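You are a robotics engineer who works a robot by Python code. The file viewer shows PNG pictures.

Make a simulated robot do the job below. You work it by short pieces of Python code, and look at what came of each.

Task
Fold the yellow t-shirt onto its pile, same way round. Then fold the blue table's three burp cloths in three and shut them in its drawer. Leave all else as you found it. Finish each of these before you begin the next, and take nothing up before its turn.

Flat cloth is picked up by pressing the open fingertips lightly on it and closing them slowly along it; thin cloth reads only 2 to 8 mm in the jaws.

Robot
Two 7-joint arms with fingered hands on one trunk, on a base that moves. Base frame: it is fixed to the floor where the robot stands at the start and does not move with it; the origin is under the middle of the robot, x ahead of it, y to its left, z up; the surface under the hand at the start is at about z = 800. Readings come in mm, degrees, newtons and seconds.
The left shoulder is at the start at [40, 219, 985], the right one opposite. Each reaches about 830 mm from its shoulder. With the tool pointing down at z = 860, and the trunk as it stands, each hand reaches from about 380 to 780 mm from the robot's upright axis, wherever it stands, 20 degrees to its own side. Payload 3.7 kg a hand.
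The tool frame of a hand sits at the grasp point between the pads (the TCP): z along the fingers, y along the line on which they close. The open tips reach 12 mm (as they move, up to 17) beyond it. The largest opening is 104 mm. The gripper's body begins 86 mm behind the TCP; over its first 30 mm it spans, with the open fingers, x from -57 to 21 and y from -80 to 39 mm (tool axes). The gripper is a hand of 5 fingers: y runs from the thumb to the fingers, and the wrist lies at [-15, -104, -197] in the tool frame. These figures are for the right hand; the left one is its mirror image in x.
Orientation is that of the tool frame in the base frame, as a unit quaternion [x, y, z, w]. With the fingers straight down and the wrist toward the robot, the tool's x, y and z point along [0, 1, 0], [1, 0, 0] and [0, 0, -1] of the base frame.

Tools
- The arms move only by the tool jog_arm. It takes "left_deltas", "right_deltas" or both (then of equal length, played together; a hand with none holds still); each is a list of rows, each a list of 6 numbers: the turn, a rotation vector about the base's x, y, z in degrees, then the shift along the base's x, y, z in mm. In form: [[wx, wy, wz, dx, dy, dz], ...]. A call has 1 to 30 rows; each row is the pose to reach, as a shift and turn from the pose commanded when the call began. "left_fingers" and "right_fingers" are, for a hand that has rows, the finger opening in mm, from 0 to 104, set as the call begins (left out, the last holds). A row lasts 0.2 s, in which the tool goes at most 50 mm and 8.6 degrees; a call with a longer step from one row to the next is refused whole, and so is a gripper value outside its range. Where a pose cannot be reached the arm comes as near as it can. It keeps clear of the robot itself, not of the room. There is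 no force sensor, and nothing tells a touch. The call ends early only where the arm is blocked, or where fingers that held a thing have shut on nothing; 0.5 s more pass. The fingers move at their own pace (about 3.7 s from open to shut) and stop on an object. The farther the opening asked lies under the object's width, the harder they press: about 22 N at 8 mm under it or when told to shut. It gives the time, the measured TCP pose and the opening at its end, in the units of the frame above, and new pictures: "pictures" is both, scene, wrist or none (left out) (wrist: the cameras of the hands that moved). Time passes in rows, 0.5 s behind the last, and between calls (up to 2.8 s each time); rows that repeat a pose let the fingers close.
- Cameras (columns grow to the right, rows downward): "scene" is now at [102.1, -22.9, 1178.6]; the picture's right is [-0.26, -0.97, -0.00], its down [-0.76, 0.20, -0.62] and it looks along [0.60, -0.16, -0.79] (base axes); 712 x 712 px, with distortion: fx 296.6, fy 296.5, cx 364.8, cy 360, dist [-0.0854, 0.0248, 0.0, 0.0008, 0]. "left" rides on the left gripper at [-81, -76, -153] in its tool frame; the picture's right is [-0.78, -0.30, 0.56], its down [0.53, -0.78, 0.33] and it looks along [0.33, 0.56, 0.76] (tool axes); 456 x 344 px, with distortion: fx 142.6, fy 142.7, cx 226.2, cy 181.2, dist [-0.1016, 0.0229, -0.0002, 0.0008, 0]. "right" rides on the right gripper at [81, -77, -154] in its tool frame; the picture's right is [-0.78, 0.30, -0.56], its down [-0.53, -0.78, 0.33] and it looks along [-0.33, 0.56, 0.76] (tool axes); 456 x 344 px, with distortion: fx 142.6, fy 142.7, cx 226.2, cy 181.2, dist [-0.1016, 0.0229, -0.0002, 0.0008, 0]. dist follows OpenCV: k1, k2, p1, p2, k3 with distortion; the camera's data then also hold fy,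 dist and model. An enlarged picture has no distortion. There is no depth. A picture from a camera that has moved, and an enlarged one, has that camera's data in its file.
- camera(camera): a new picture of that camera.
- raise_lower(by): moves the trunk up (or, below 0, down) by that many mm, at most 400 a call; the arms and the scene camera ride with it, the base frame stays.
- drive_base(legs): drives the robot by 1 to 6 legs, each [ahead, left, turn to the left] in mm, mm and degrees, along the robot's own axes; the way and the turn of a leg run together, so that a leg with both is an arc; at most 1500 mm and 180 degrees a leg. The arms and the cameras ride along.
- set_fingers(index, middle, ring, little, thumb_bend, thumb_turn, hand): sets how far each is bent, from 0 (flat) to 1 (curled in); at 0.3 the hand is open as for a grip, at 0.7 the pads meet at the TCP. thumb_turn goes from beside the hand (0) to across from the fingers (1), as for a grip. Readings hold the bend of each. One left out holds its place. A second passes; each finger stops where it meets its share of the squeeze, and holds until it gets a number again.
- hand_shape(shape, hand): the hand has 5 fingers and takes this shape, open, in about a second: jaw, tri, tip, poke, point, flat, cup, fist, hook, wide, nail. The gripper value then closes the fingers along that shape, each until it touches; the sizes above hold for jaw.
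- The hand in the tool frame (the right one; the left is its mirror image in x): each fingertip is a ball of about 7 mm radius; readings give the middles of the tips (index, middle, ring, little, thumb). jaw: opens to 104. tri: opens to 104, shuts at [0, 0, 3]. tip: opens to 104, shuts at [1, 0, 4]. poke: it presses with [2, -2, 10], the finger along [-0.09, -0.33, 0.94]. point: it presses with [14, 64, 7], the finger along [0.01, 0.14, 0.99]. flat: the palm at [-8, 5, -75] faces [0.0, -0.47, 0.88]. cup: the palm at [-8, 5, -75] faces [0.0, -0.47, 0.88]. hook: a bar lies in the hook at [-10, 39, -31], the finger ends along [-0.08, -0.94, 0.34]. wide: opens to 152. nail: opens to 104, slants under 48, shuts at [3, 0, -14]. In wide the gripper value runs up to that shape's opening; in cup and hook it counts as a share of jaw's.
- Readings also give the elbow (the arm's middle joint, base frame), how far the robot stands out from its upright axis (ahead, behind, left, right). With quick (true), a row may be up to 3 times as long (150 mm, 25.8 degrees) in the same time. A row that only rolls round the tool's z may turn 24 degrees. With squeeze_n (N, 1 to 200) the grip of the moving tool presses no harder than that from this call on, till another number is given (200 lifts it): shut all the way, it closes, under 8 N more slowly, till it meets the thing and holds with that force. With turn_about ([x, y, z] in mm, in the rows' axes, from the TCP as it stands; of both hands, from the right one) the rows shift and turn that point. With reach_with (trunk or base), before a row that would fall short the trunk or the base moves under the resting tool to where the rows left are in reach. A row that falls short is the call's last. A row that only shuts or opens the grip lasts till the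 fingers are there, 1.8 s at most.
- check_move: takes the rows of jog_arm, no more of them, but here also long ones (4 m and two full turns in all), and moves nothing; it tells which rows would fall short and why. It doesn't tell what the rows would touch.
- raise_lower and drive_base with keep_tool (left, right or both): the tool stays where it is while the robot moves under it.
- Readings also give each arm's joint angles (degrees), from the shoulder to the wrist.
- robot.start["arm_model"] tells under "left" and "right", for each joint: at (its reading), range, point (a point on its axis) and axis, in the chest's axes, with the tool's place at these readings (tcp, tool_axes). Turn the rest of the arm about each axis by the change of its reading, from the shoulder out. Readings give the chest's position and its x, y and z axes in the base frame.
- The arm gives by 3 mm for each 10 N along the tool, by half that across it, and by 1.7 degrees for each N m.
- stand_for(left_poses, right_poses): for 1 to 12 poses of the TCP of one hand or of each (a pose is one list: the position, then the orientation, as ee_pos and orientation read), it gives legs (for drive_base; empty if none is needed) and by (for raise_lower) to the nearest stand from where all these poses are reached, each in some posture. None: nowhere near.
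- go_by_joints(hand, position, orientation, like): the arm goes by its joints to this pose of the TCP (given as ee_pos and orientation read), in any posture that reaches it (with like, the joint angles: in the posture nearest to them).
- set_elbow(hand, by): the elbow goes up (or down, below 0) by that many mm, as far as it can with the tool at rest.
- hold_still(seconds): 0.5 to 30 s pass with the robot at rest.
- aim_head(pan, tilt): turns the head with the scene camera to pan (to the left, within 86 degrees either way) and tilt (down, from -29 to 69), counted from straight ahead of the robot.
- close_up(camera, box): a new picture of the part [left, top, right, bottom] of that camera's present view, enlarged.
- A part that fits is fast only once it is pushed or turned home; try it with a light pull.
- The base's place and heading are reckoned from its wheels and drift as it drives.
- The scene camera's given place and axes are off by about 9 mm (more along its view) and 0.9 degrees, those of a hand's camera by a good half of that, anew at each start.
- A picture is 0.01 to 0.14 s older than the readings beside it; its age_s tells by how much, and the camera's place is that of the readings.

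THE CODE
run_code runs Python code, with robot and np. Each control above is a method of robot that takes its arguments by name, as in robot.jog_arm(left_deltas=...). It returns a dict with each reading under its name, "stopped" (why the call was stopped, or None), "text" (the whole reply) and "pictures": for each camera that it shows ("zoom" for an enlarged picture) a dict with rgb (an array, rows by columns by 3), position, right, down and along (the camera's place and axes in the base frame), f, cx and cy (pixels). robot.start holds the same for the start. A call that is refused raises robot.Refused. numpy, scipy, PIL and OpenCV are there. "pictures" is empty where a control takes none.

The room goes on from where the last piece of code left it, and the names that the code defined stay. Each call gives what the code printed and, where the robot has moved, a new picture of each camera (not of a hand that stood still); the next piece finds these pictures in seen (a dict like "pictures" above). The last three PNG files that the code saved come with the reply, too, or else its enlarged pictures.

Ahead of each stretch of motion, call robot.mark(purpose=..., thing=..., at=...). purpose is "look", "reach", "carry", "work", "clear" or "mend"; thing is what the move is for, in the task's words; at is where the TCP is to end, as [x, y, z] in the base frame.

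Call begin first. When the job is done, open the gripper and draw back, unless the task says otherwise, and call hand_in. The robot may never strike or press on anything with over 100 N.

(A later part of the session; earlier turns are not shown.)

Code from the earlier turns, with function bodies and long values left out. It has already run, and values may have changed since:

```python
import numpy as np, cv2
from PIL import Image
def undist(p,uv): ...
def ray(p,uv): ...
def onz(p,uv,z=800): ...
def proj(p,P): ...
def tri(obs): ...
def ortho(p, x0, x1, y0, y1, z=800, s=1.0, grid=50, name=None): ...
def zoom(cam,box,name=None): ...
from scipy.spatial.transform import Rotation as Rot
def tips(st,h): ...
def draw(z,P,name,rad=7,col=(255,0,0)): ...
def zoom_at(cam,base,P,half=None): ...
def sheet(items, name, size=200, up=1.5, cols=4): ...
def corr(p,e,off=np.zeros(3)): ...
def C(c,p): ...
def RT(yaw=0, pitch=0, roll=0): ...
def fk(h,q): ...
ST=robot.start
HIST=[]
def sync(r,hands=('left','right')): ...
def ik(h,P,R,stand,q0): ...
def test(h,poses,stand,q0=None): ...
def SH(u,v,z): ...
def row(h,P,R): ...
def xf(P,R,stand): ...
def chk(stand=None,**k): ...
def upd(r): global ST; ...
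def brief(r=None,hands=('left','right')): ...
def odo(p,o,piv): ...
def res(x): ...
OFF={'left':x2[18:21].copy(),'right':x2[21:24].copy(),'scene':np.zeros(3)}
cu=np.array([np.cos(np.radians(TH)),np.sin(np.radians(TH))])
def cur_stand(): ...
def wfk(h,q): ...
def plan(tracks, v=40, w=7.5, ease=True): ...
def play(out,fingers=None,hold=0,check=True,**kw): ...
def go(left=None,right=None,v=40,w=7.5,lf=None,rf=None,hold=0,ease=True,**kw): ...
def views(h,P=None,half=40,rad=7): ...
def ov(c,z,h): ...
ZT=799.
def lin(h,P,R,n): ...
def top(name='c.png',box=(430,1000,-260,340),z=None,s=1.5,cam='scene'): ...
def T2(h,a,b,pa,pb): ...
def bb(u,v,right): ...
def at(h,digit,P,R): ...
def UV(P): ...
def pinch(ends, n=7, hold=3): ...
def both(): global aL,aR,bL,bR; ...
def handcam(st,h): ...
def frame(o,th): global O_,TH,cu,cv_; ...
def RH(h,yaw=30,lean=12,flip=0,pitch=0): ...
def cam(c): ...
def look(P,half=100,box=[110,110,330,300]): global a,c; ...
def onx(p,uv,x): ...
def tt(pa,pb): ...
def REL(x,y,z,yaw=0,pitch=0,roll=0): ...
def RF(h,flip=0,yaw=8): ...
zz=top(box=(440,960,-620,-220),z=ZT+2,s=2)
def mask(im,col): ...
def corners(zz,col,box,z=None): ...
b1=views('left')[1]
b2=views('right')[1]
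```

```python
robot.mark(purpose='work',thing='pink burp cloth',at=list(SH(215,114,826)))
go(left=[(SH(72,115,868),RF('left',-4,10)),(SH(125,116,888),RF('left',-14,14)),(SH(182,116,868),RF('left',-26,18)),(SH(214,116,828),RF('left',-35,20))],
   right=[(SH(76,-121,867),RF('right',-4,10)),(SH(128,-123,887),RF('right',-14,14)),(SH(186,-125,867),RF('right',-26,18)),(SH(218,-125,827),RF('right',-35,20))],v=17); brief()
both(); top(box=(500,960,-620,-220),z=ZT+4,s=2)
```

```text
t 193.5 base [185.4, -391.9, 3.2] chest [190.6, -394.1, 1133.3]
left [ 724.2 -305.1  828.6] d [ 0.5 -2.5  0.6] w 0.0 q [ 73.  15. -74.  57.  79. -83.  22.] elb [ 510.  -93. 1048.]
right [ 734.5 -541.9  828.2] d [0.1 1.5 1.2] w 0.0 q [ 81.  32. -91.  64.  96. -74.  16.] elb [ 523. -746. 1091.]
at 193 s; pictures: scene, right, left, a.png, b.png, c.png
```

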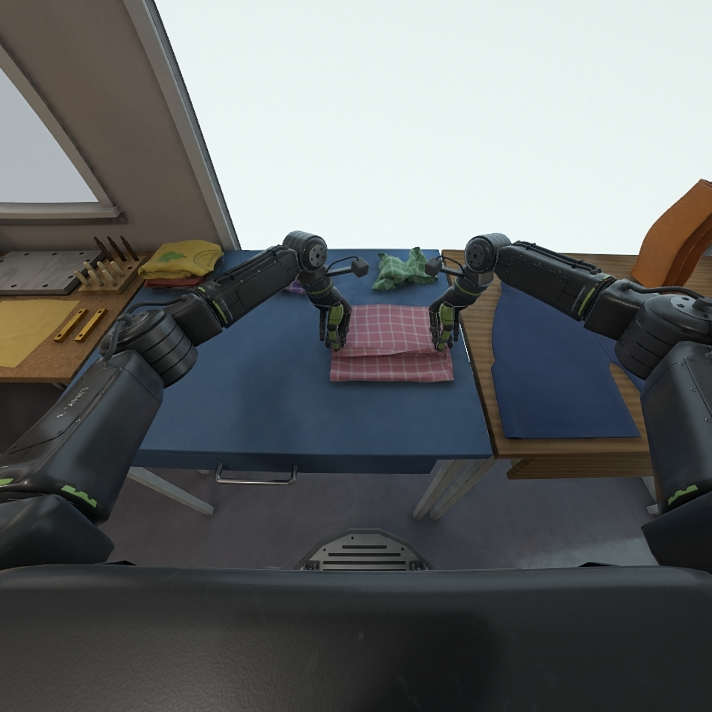

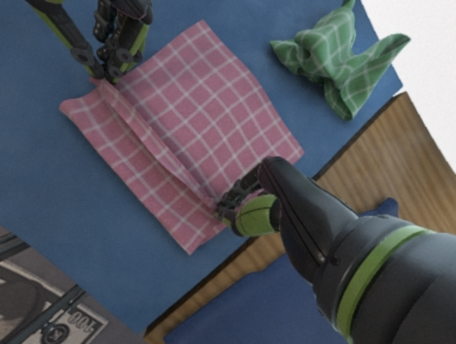

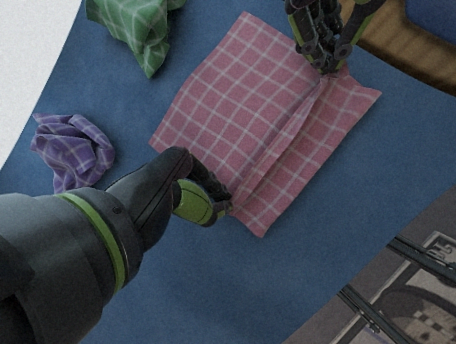

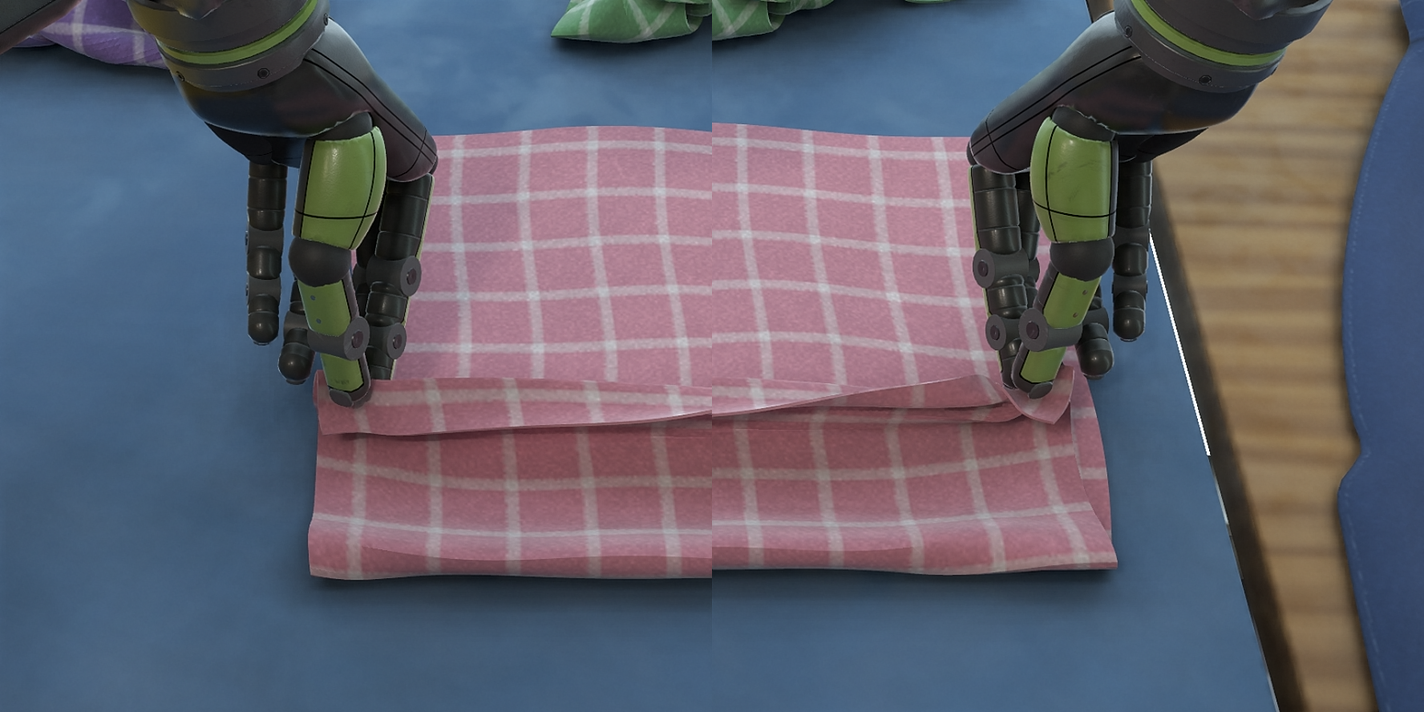

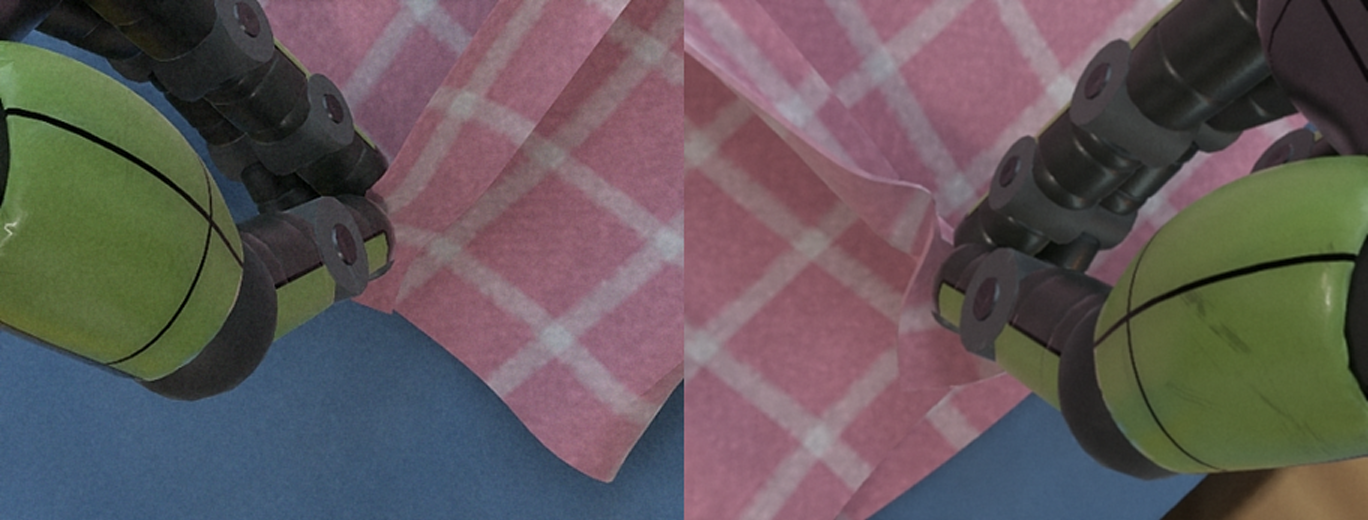

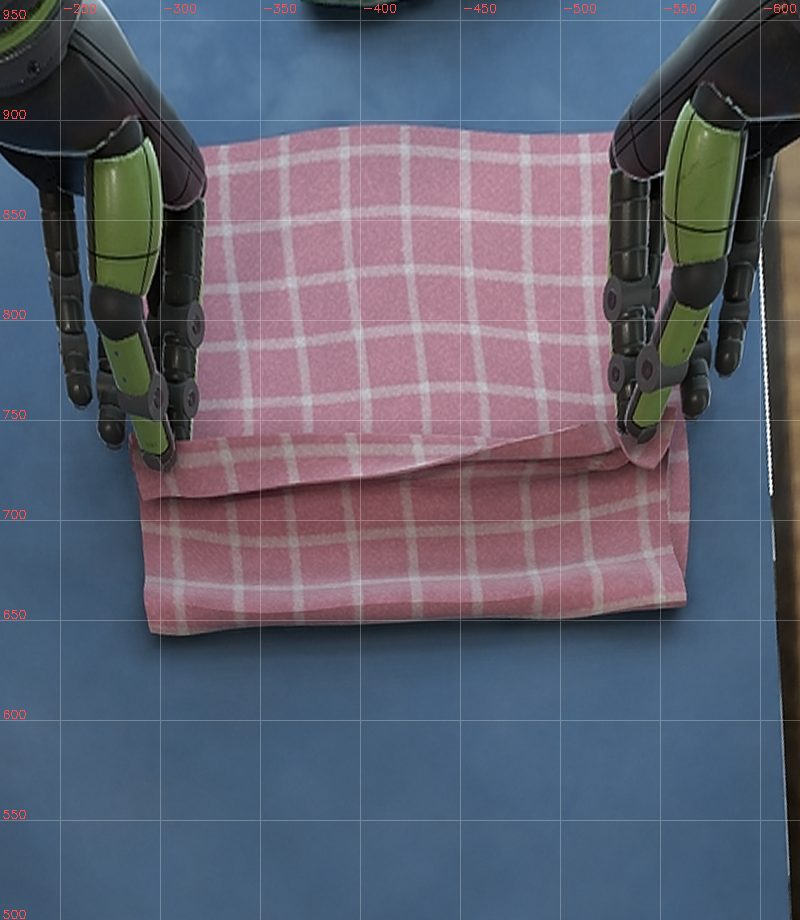

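```python
go(left=[(SH(208,116,821),RF('left',-30,20))],right=[(SH(211,-125,820),RF('right',-30,20))],v=6,check=False)
robot.mark(purpose='clear',thing='pink burp cloth',at=list(SH(270,116,825)))
go(left=[(SH(218,116,823),RF('left',-20,18))],right=[(SH(221,-125,822),RF('right',-20,18))],v=2.5,lf=26,rf=26); brief()
both(); top(box=(500,960,-620,-220),z=ZT+4,s=2)
```

```text
t 195.9 base [185.4, -391.9, 3.2] chest [190.8, -394.3, 1132.2]
left [ 728.7 -302.6  822.6] d [ 1.  -0.1 -0.4] w 25.6 q [ 72.  23. -77.  77.  67. -73.  34.] elb [ 494.  -50. 1042.]
right [ 737.7 -543.7  821.9] d [ 0.3 -0.4 -0.1] w 27.9 q [ 82.  40. -95.  83.  82. -61.  30.] elb [ 502. -786. 1097.]
at 196 s; pictures: scene, right, left, a.png, b.png, c.png
```

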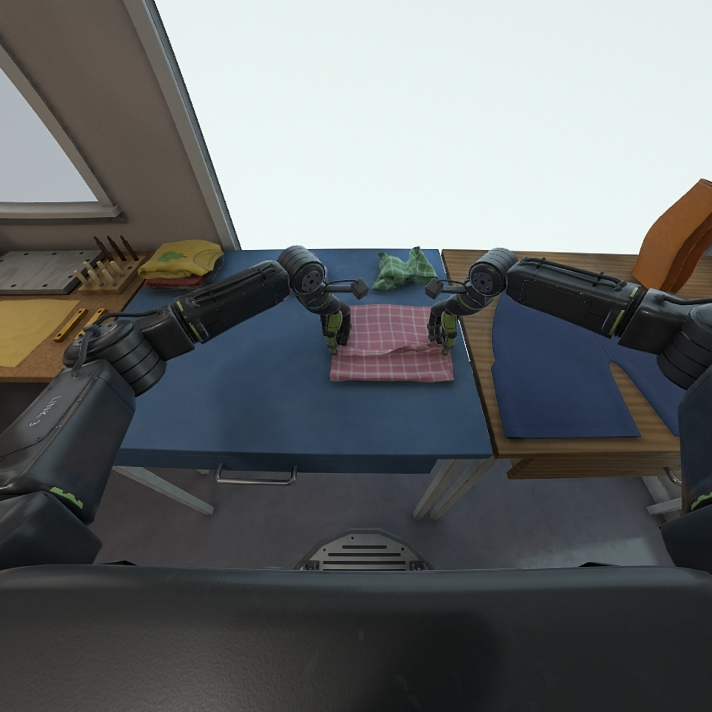

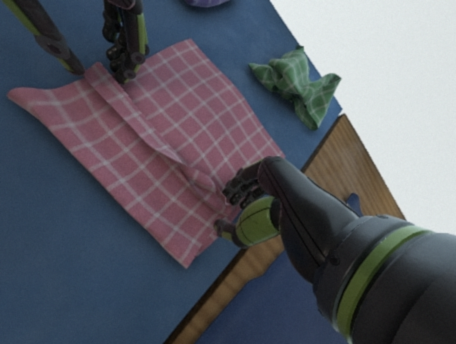

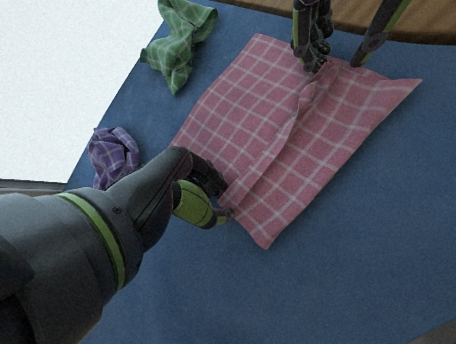

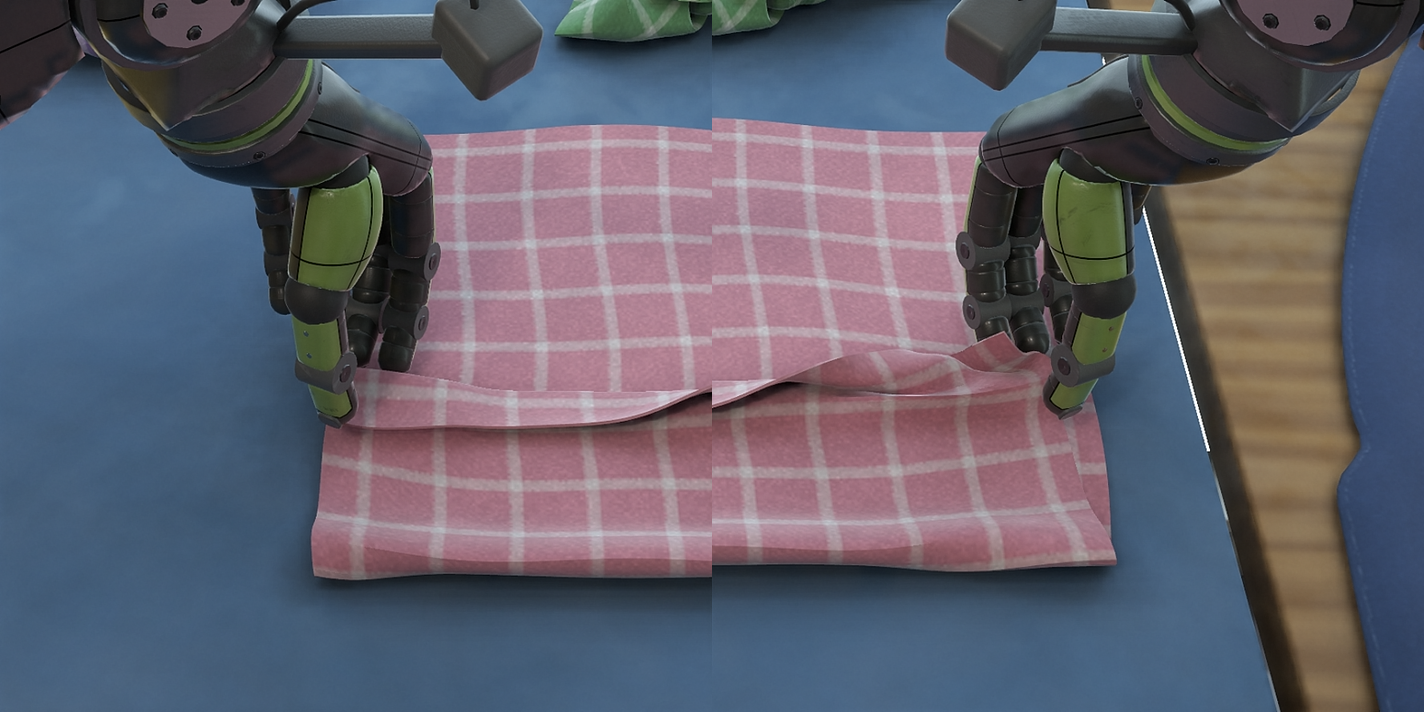

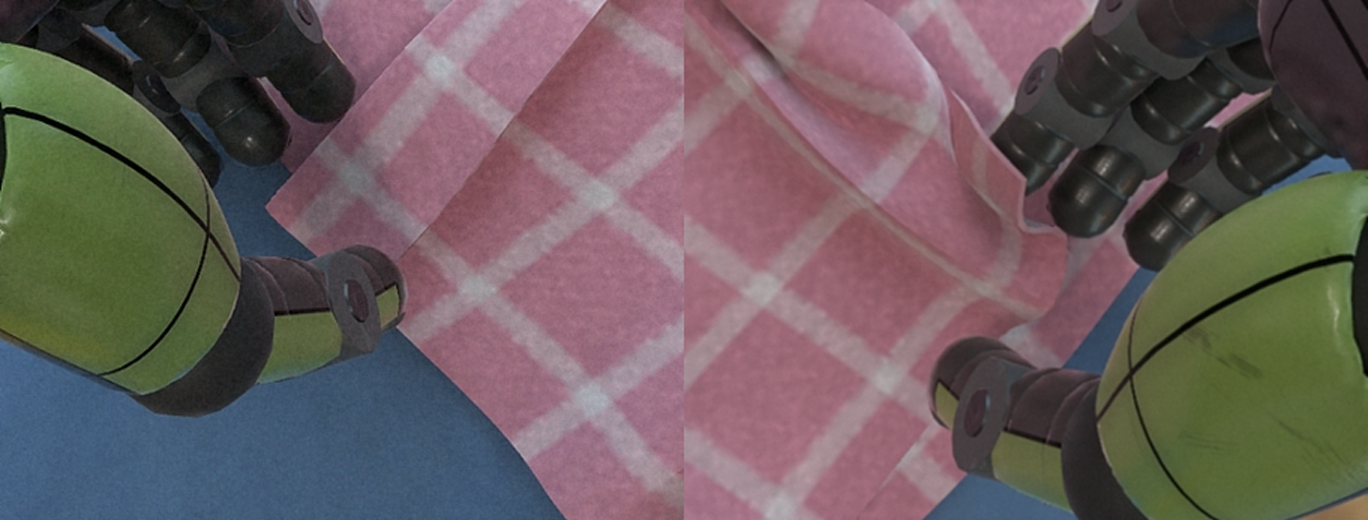

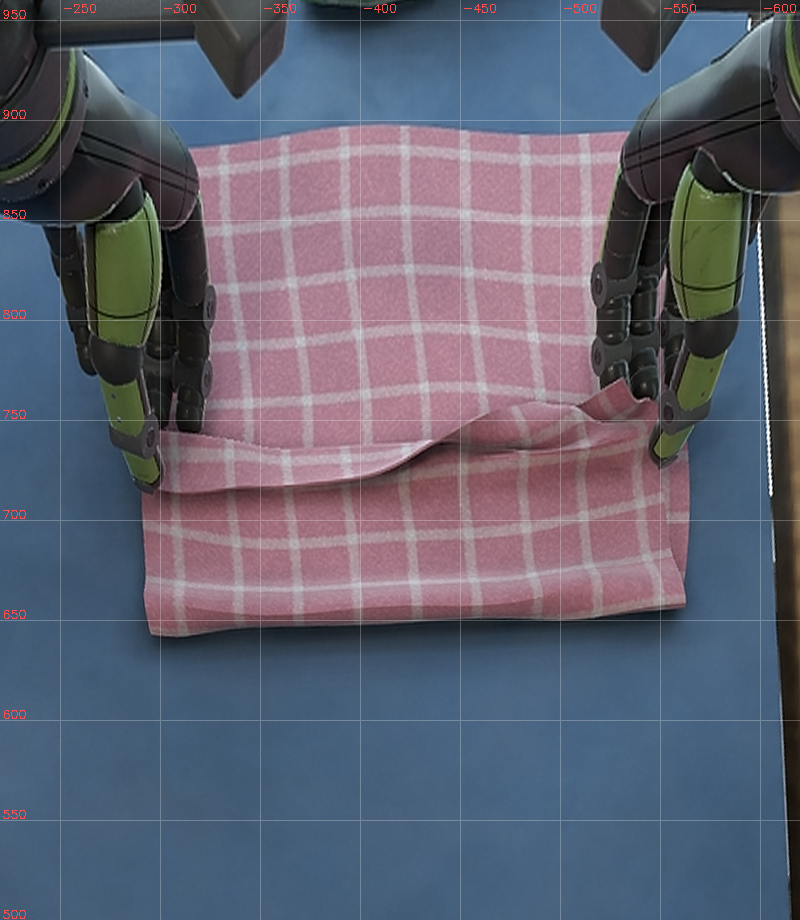

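```python
Rl=RF('left',8,12); Rr=RF('right',8,12)
go(left=[at('left','thumb',SH(186,112,826),RF('left',-4,14)),at('left','thumb',SH(186,104,813),Rl),at('left','thumb',SH(225,104,815),Rl),at('left','thumb',SH(262,104,815),Rl),at('left','thumb',SH(300,110,835),RF('left',2)),],
   right=[at('right','thumb',SH(205,-122,826),RF('right',-4,14)),at('right','thumb',SH(212,-116,818),Rr),at('right','thumb',SH(235,-116,816),Rr),at('right','thumb',SH(268,-116,816),Rr),at('right','thumb',SH(300,-120,835),RF('right',2))],v=[14,12,12,12,20]); brief()
both(); zz=top(box=(500,960,-620,-220),z=ZT+3,s=2)
```

```text
t 199.1 base [185.4, -391.9, 3.2] chest [191.0, -394.1, 1133.2]
left [ 832.5 -307.5  838.3] d [ 1.1 -0.4 -0.5] w 25.6 q [ 72.  17. -78.  69.  44. -61.  48.] elb [ 505.  -80. 1043.]
right [ 837.8 -536.9  838.7] d [-0.1 -0.4  0.1] w 27.9 q [ 82.  36. -95.  78.  56. -50.  50.] elb [ 515. -763. 1093.]
at 199 s; pictures: scene, right, left, a.png, b.png, c.png
```

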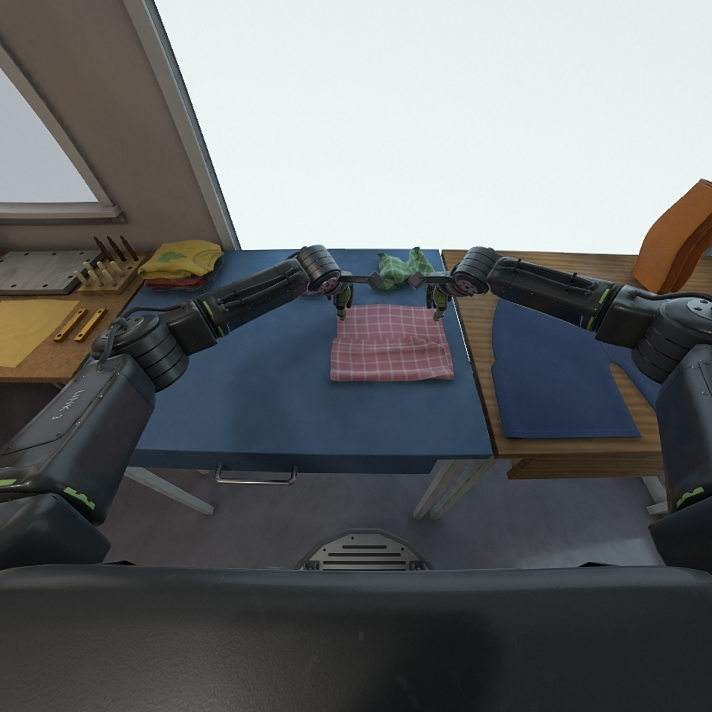

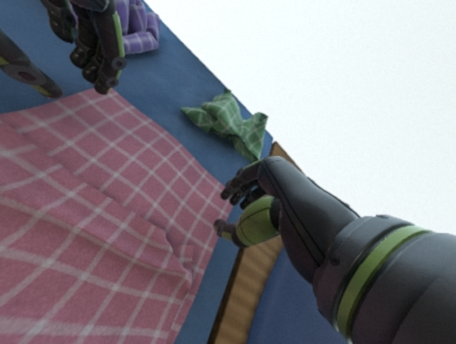

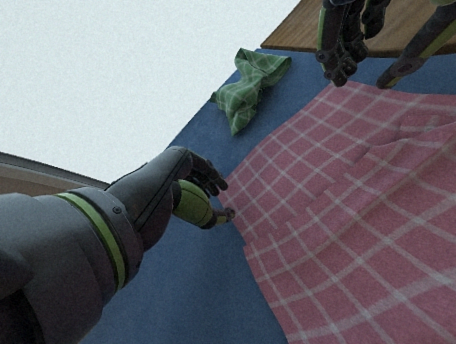

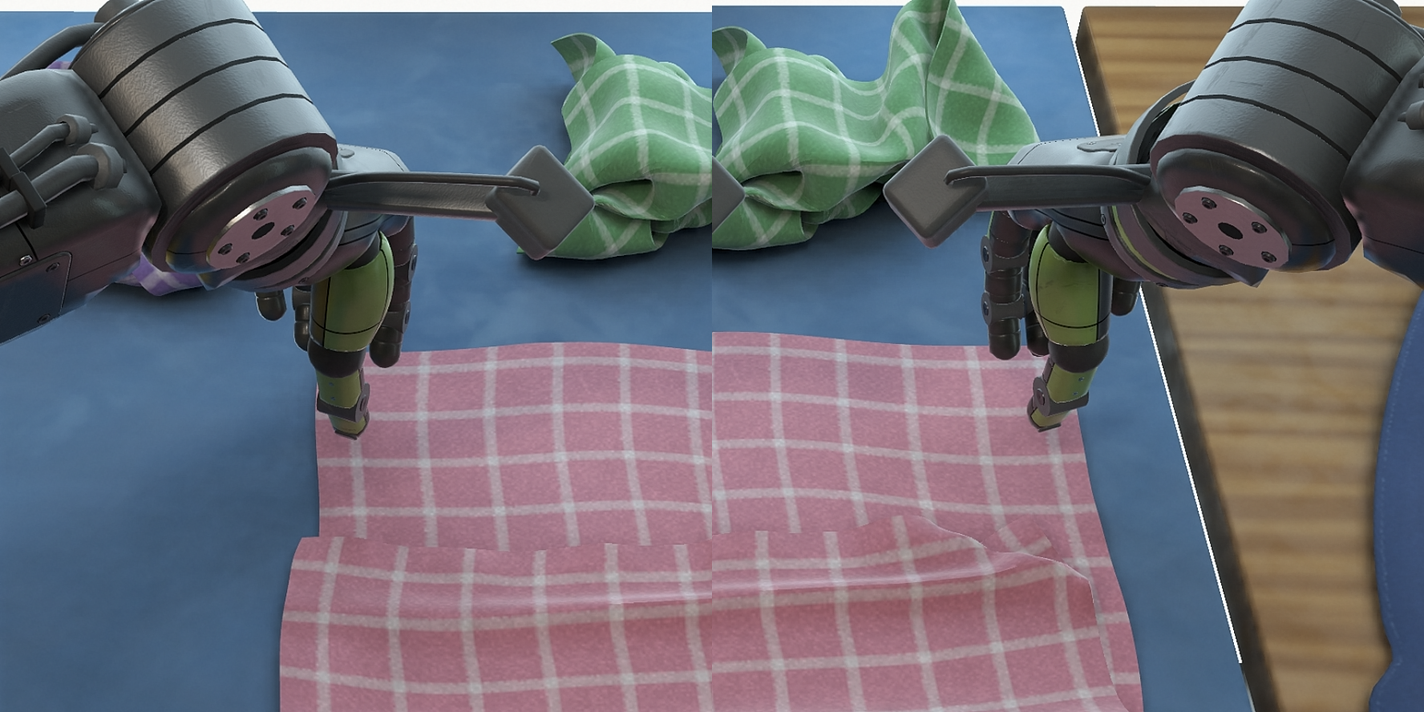

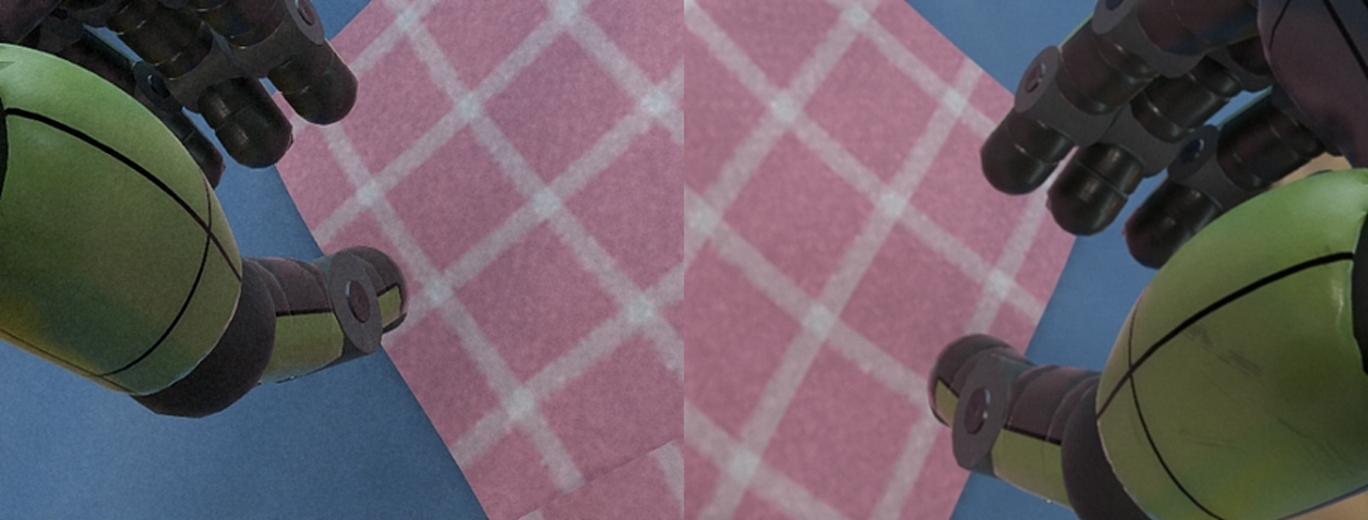

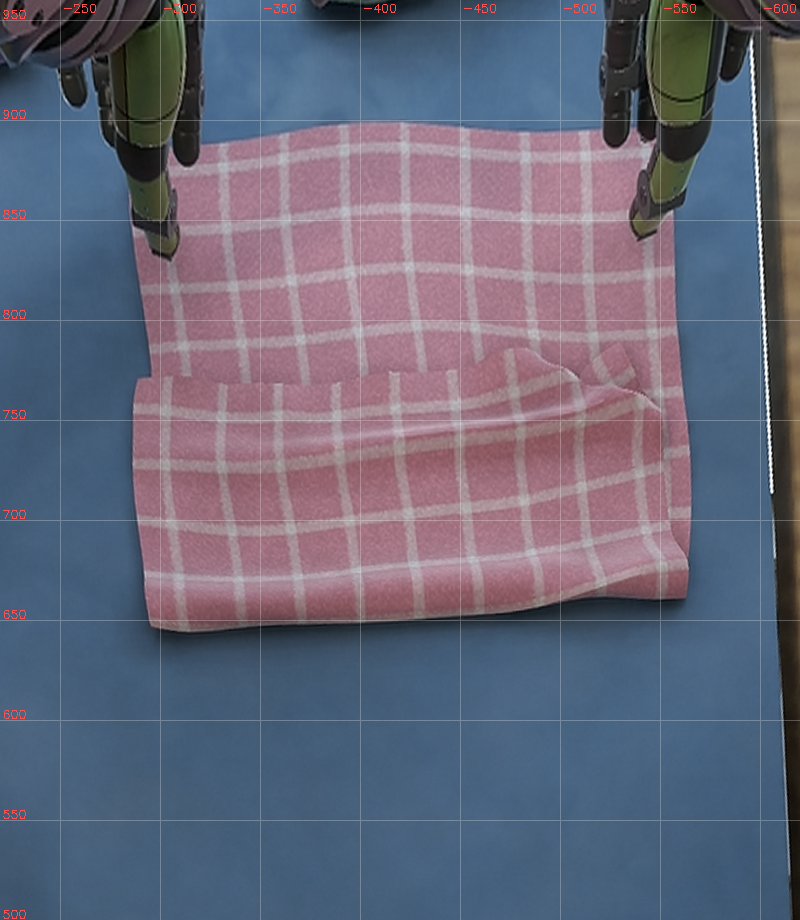

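```python
robot.mark(purpose='reach',thing='pink burp cloth',at=list(SH(343,112,808)))
Rl,Rr=RF('left',1.8),RF('right',1.8)
go(left=[(SH(338,112,830),Rl),(SH(343,112,820),Rl),(SH(343,112,807.5),Rl)],right=[(SH(338,-124,830),Rr),(SH(343,-126,819),Rr),(SH(343,-126,806),Rr)],lf=42,rf=42,v=[7,6,6]); brief()
robot.mark(purpose='work',thing='pink burp cloth',at=list(SH(185,112,830)))
pinch({'left':(SH(331,112,807.5),Rl),'right':(SH(331,-126,806),Rr)},n=7,hold=3); brief()
go(left=[(SH(326,113,832),RF('left',4))],right=[(SH(326,-127,831),RF('right',4))],v=9); brief()
both()
```

```text
t 201.2 base [185.4, -391.9, 3.2] chest [188.6, -394.2, 1133.4]
left [ 853.8 -303.3  812.2] d [ 1.1 -0.3  4.7] w 41.4 q [ 72.  13. -80.  58.  46. -54.  43.] elb [ 510. -103. 1038.]
right [ 859.7 -540.8  810.3] d [0.3 0.1 4.3] w 42.2 q [ 80.  31. -97.  68.  58. -44.  46.] elb [ 524. -742. 1080.]
t 203.7 base [185.5, -391.9, 3.2] chest [188.9, -394.2, 1133.3]
left [ 842.3 -303.5  811.7] d [ 1.6 -0.2  4.2] w 0.0 q [ 71.  15. -80.  62.  44. -56.  46.] elb [ 506.  -92. 1035.]
right [ 848.4 -541.2  809. ] d [1. 0. 3.] w 0.0 q [ 79.  33. -97.  72.  56. -45.  49.] elb [ 519. -751. 1080.]
t 205.1 base [185.4, -391.9, 3.2] chest [190.8, -394.3, 1133.3]
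left [ 836.5 -302.3  831.4] d [ 0.8  0.1 -0.6] w 0.0 q [ 71.  18. -79.  69.  42. -58.  49.] elb [ 503.  -76. 1039.]
right [ 842.7 -543.4  830.8] d [ 0.3 -1.1 -0.2] w 0.0 q [ 81.  36. -96.  78.  52. -47.  52.] elb [ 512. -767. 1088.]
at 206 s; pictures: scene, right, left, a.png, b.png
```

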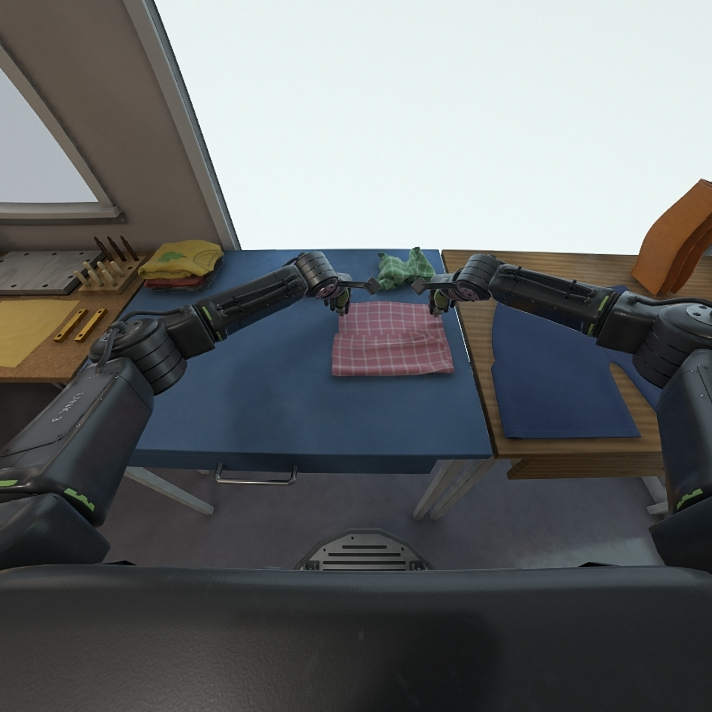

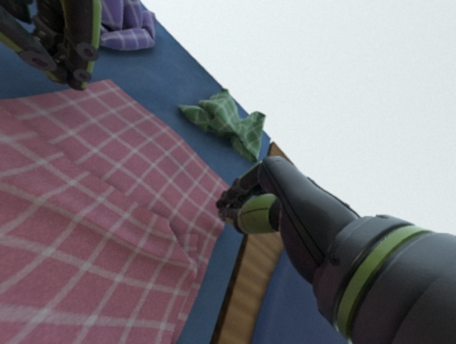

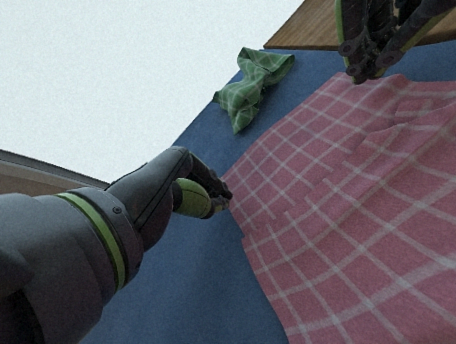

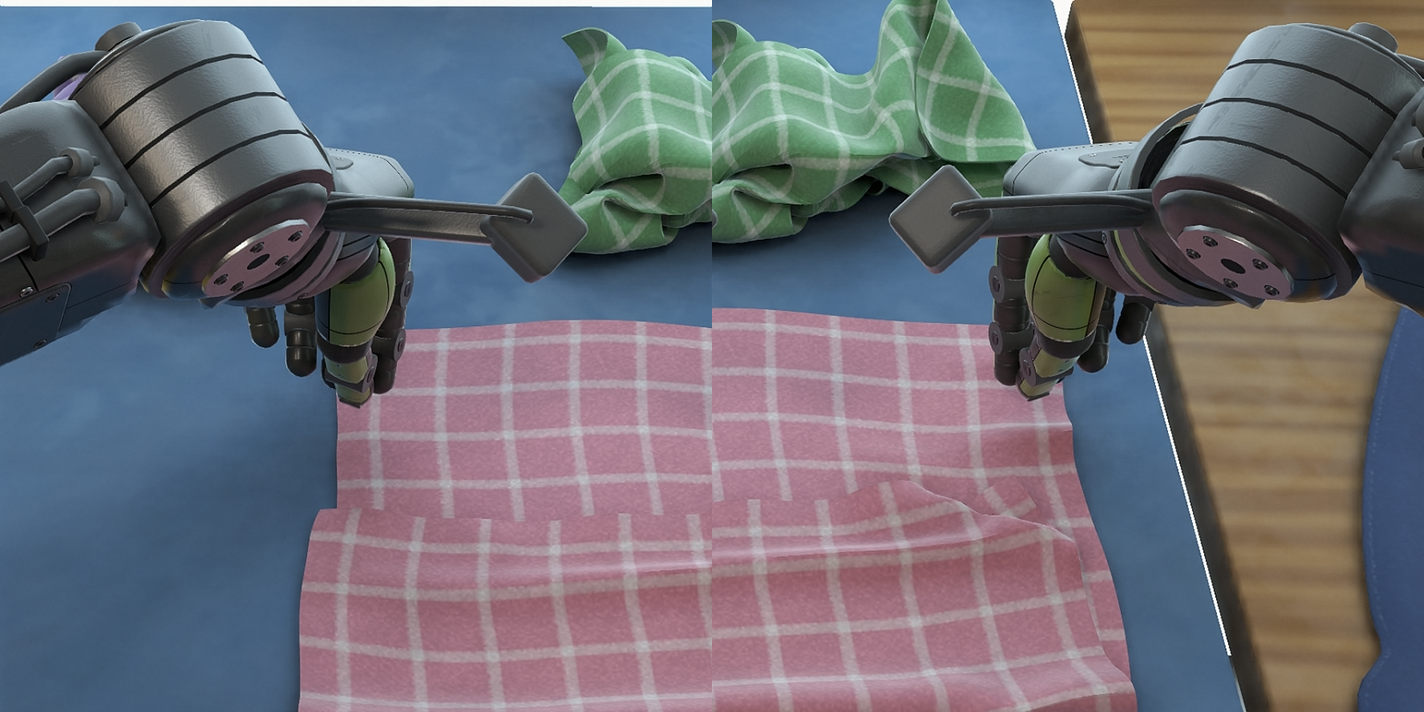

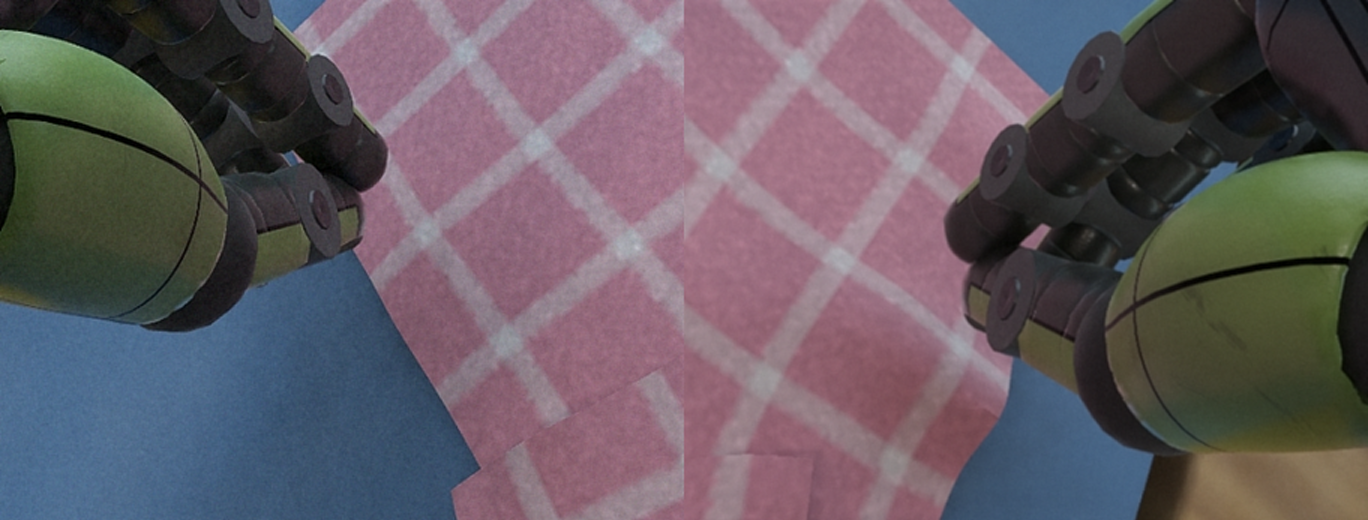

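```python
Ht={h['time_s']:h for h in HIST}
np.set_printoptions(precision=2,suppress=True)
for t in (19.9,23.8,54.0,56.4,175.3,176.5,178.7,184.5,187.0,199.1,201.2,203.7,205.1):
    st=Ht[t]
    for h in('left','right'):
        R=Rot.from_quat(st[h+'_orientation']); M=R.as_matrix()
        print(t,h,'w',st[h+'_grip_width'],'pitch %.2f roll %.2f'%(np.degrees(np.arcsin(M[2,1])),np.degrees(np.arcsin(M[2,0]))),'tipz',tips(st,h)[[0,1,2,4],2],'tool z',np.array(st[h+'_fingertips'])[[0,1,4],2],'y',np.array(st[h+'_fingertips'])[[0,1,4],1])
np.set_printoptions(precision=1,suppress=True)
```

```text
19.9 left w 39.1 pitch 0.34 roll -0.01 tipz [810.15 811.15 814.16 809.93] tool z [3.5 2.5 3.4] y [ 24.9  24.8 -27.9]
19.9 right w 34.2 pitch 0.11 roll -0.35 tipz [805.61 806.61 810.51 807.35] tool z [4.8 3.9 3. ] y [ 24.1  24.1 -24.4]
23.8 left w 0.0 pitch 0.23 roll -0.01 tipz [810.11 810.51 813.3  809.87] tool z [4.  3.6 4.2] y [ 2.3  2.9 -8.1]
23.8 right w 0.0 pitch 0.22 roll -0.35 tipz [807.08 806.57 810.87 808.27] tool z [4.  4.6 2.8] y [ 4.5  3.6 -8.4]
54.0 left w 33.6 pitch -0.12 roll -0.46 tipz [808.7  809.76 812.94 809.45] tool z [4.1 2.9 3.4] y [ 23.5  23.1 -24.5]
54.0 right w 37.8 pitch 0.34 roll -0.35 tipz [807.32 807.32 811.82 808.95] tool z [4.6 4.7 2.7] y [ 26.2  25.6 -26.2]
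56.4 left w 0.0 pitch 0.23 roll -0.12 tipz [809.53 809.99 813.64 809.57] tool z [4.  3.5 3.9] y [ 3.7  3.1 -7.8]
56.4 right w 0.0 pitch 0.22 roll -0.46 tipz [807.96 806.32 812.72 808.88] tool z [4.1 5.9 3.2] y [ 4.5  2.3 -7.5]
175.3 left w 26.5 pitch 0.17 roll -0.15 tipz [815.57 816.53 820.39 816.84] tool z [4.8 3.8 3.4] y [ 19.7  19.5 -21.9]
175.3 right w 28.1 pitch 0.24 roll -0.10 tipz [816.27 817.   820.13 817.01] tool z [3.7 3.  2.8] y [ 20.1  20.2 -21.3]
176.5 left w 27.5 pitch 0.17 roll -0.15 tipz [806.77 807.73 811.59 808.34] tool z [4.8 3.8 3.1] y [ 19.7  19.5 -20.5]
176.5 right w 24.4 pitch 0.24 roll -0.10 tipz [806.26 807.6  810.21 808.04] tool z [3.7 2.4 1.8] y [ 17.4  19.4 -15.3]
178.7 left w 0.0 pitch 0.42 roll -0.22 tipz [807.24 808.86 810.69 808.79] tool z [4.3 2.6 2.7] y [ 2.5  0.7 -0.8]
178.7 right w 3.6 pitch 0.48 roll -0.04 tipz [806.18 808.46 809.36 810.72] tool z [ 3.8  1.5 -0.8] y [10.   6.1  2. ]
184.5 left w 42.6 pitch 2.25 roll 0.45 tipz [808.48 808.81 812.06 808.19] tool z [4.6 4.4 2.7] y [ 28.7  28.6 -28.4]
184.5 right w 42.0 pitch 2.17 roll -0.26 tipz [808.24 808.21 811.44 807.81] tool z [4.1 4.2 2.4] y [ 27.9  27.8 -28.9]
187.0 left w 1.1 pitch 2.33 roll 0.37 tipz [808.09 808.27 810.58 808.66] tool z [3.1 3.  2. ] y [ -1.9  -1.9 -15.6]
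187.0 right w 0.0 pitch 2.58 roll -0.21 tipz [808.06 806.22 809.74 807.4 ] tool z [3.  5.  3.3] y [-0.6  1.9 -8.7]
199.1 left w 25.6 pitch 2.01 roll 0.36 tipz [834.58 836.28 838.48 834.47] tool z [4.4 2.8 3.1] y [ 20.4  20.4 -20.9]
199.1 right w 27.9 pitch 1.92 roll -0.33 tipz [835.84 835.55 839.46 835.16] tool z [3.5 3.9 2.8] y [ 20.   20.5 -22.2]
201.2 left w 41.4 pitch 1.68 roll 0.34 tipz [808.4  809.79 812.99 808.27] tool z [4.6 3.3 3.1] y [ 28.3  28.2 -28.4]
201.2 right w 42.2 pitch 1.92 roll -0.33 tipz [806.87 807.2  811.3  806.33] tool z [4.3 4.1 3. ] y [ 26.9  27.7 -29.1]
203.7 left w 0.0 pitch 1.92 roll 0.43 tipz [808.69 807.43 811.91 808.51] tool z [2.9 4.4 3.1] y [-1.8  1.7 -3. ]
203.7 right w 0.0 pitch 2.01 roll -0.25 tipz [805.27 805.15 809.42 807.02] tool z [3.8 3.8 1.9] y [ 2.8 -2.8 -2.6]
205.1 left w 0.0 pitch 3.94 roll 0.63 tipz [827.82 828.67 831.81 827.9 ] tool z [3.7 3.1 3.2] y [ 2.8  3.5 -4.7]
205.1 right w 0.0 pitch 4.10 roll -0.59 tipz [826.14 827.31 831.77 827.16] tool z [5.  3.8 3.3] y [ 5.4  2.6 -5. ]
at 206 s; pictures: none, as the robot has not moved
```

```python
robot.mark(purpose='mend',thing='pink burp cloth',at=list(SH(348,112,808)))
Rl,Rr=RF('left',-1),RF('right',-1)
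go(left=[(SH(345,112,828),Rl)],right=[(SH(340,-126,830),Rr)],lf=62,rf=62,v=2.2); brief()
both(); zz=top(box=(560,960,-620,-220),z=ZT+2,s=2)
for h in('left','right'):
    print(h,UV(tips(ST,h)+OFF[h]))
    ortho(C(h,cam(h)),800,960,-600 if h=='right' else -400,-440 if h=='right' else -240,ZT+2,3,grid=20,name=h+'.png')
Image.fromarray(np.hstack([np.array(Image.open('left.png')),np.array(Image.open('right.png'))])).save('a.png')
```

```text
t 209.8 base [185.4, -391.9, 3.2] chest [191.1, -394.3, 1133.3]
left [ 855.7 -303.1  827.4] d [ 1.  -0.2 -0.6] w 61.3 q [ 73.  12. -78.  56.  50. -58.  39.] elb [ 513. -108. 1046.]
right [ 856.1 -540.7  829.7] d [-0.3  0.3 -0.3] w 60.7 q [ 81.  32. -95.  68.  63. -49.  42.] elb [ 524. -744. 1090.]
left [[382.   98.3 822.6]
 [383.8 115.3 823.7]
 [386.  132.6 826.8]
 [390.7 146.9 838.6]
 [306.6 115.4 824.5]]
right [[ 376.6 -109.4  824.9]
 [ 378.3 -126.4  825. ]
 [ 381.3 -143.3  829.6]
 [ 386.9 -157.1  840.5]
 [ 302.1 -126.3  827.1]]
at 210 s; pictures: scene, right, left, left.png, right.png, a.png
```

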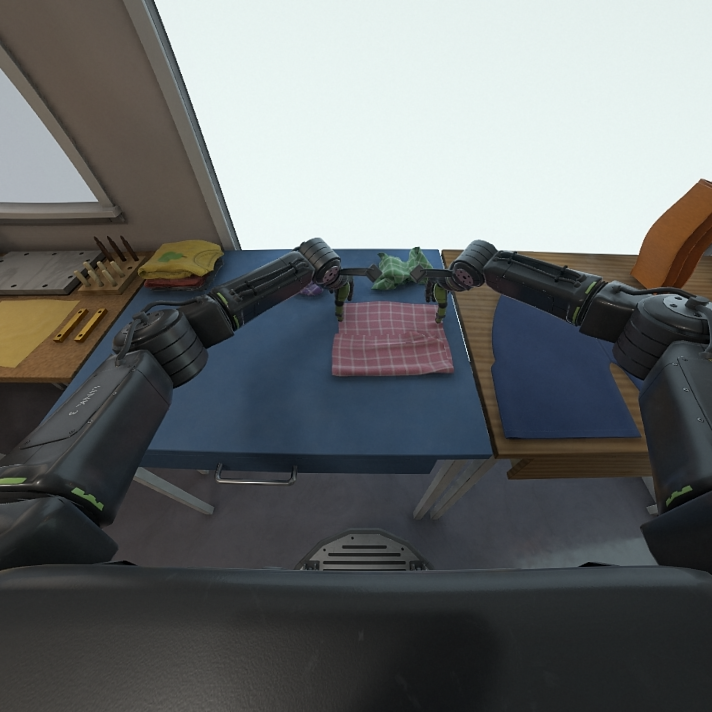

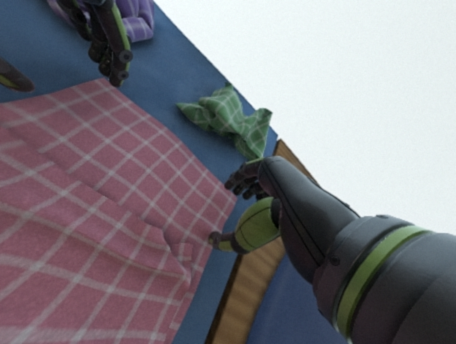

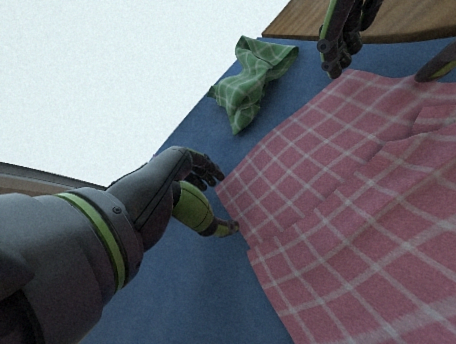

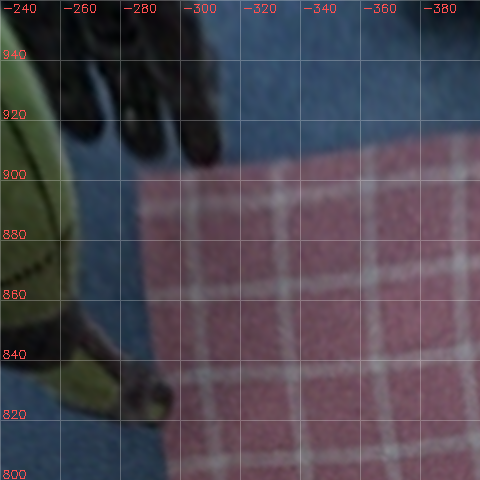

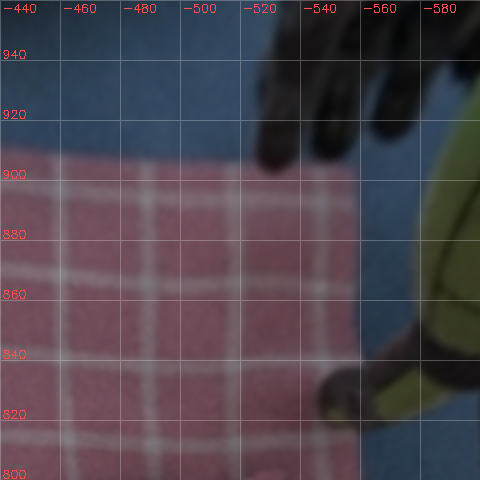

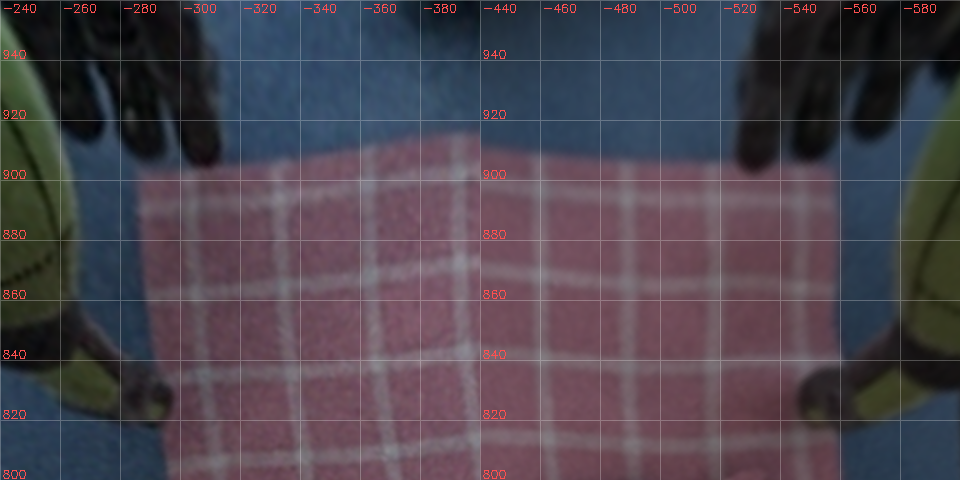

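```python
def pinch2(spec,w0,push=6,end=-4):
    # spec: {hand:(P,R,inward unit xy)}: the outer digit pushes a ridge up, the inner one sweeps it in
    n=int(np.ceil(w0/28/0.2)); out={}
    for h,(P,R,d) in spec.items():
        s=np.interp(np.arange(1,n+1),[0,2,4,n],[0,push,push,end]); out[h]=[(np.array(P)+np.append(d,0)*k,R) for k in s]
    play(out,{h:0 for h in spec},hold=3)
PL,PR=SH(349,107,808.5),SH(345,-124,807)
go(left=[(PL+[0,0,10],Rl),(PL,Rl)],right=[(PR+[0,0,10],Rr),(PR,Rr)],v=7); brief()
pinch2({'left':(PL,Rl,-cu),'right':(PR,Rr,-cu)},61,end=-2); brief()
print(ST['left_fingertips'],ST['right_fingertips'])
robot.mark(purpose='work',thing='pink burp cloth',at=list(SH(185,112,830)))
go(left=[(SH(345,108,832),RF('left',2))],right=[(SH(342,-125,831),RF('right',2))],v=9); brief()
both()
```

```text
t 211.3 base [185.4, -391.9, 3.2] chest [189.8, -393.9, 1133.5]
left [ 860.1 -308.   811. ] d [ 1.2 -0.2  2.5] w 61.1 q [ 72.  10. -78.  52.  48. -55.  38.] elb [ 513. -119. 1039.]
right [ 860.9 -538.9  809.2] d [-0.4 -0.1  2.2] w 60.7 q [ 79.  30. -95.  65.  62. -46.  41.] elb [ 527. -735. 1078.]
t 214.6 base [185.4, -391.9, 3.2] chest [189.3, -394.0, 1133.6]
left [ 861.5 -310.1  811.2] d [ 0.6 -2.4  2.7] w 0.0 q [ 72.  10. -79.  50.  50. -54.  38.] elb [ 515. -123. 1042.]
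right [ 863.3 -537.1  811.1] d [-0.   1.7  4.1] w 0.0 q [ 80.  29. -96.  64.  64. -46.  41.] elb [ 529. -731. 1082.]
[[-1.3, 3.7, 3.4], [11.2, 0.6, 3.3], [28.1, 0.7, 0.9], [43.5, 2.3, -11.4], [0.1, -11.6, 3.0]] [[7.2, 4.0, 4.8], [-10.7, 5.7, 4.1], [-27.4, 0.6, 1.6], [-43.4, 2.0, -12.3], [0.1, -9.7, 3.5]]
t 215.9 base [185.4, -391.9, 3.2] chest [191.3, -394.3, 1133.2]
left [ 855.6 -307.5  831.1] d [ 0.8 -0.6 -0.9] w 0.0 q [ 73.  14. -79.  59.  47. -57.  43.] elb [ 512. -101. 1046.]
right [ 857.3 -539.6  830.7] d [-1.1  0.3 -0.3] w 0.0 q [ 82.  33. -96.  71.  58. -47.  46.] elb [ 522. -749. 1091.]
at 217 s; pictures: scene, right, left, a.png, b.png
```

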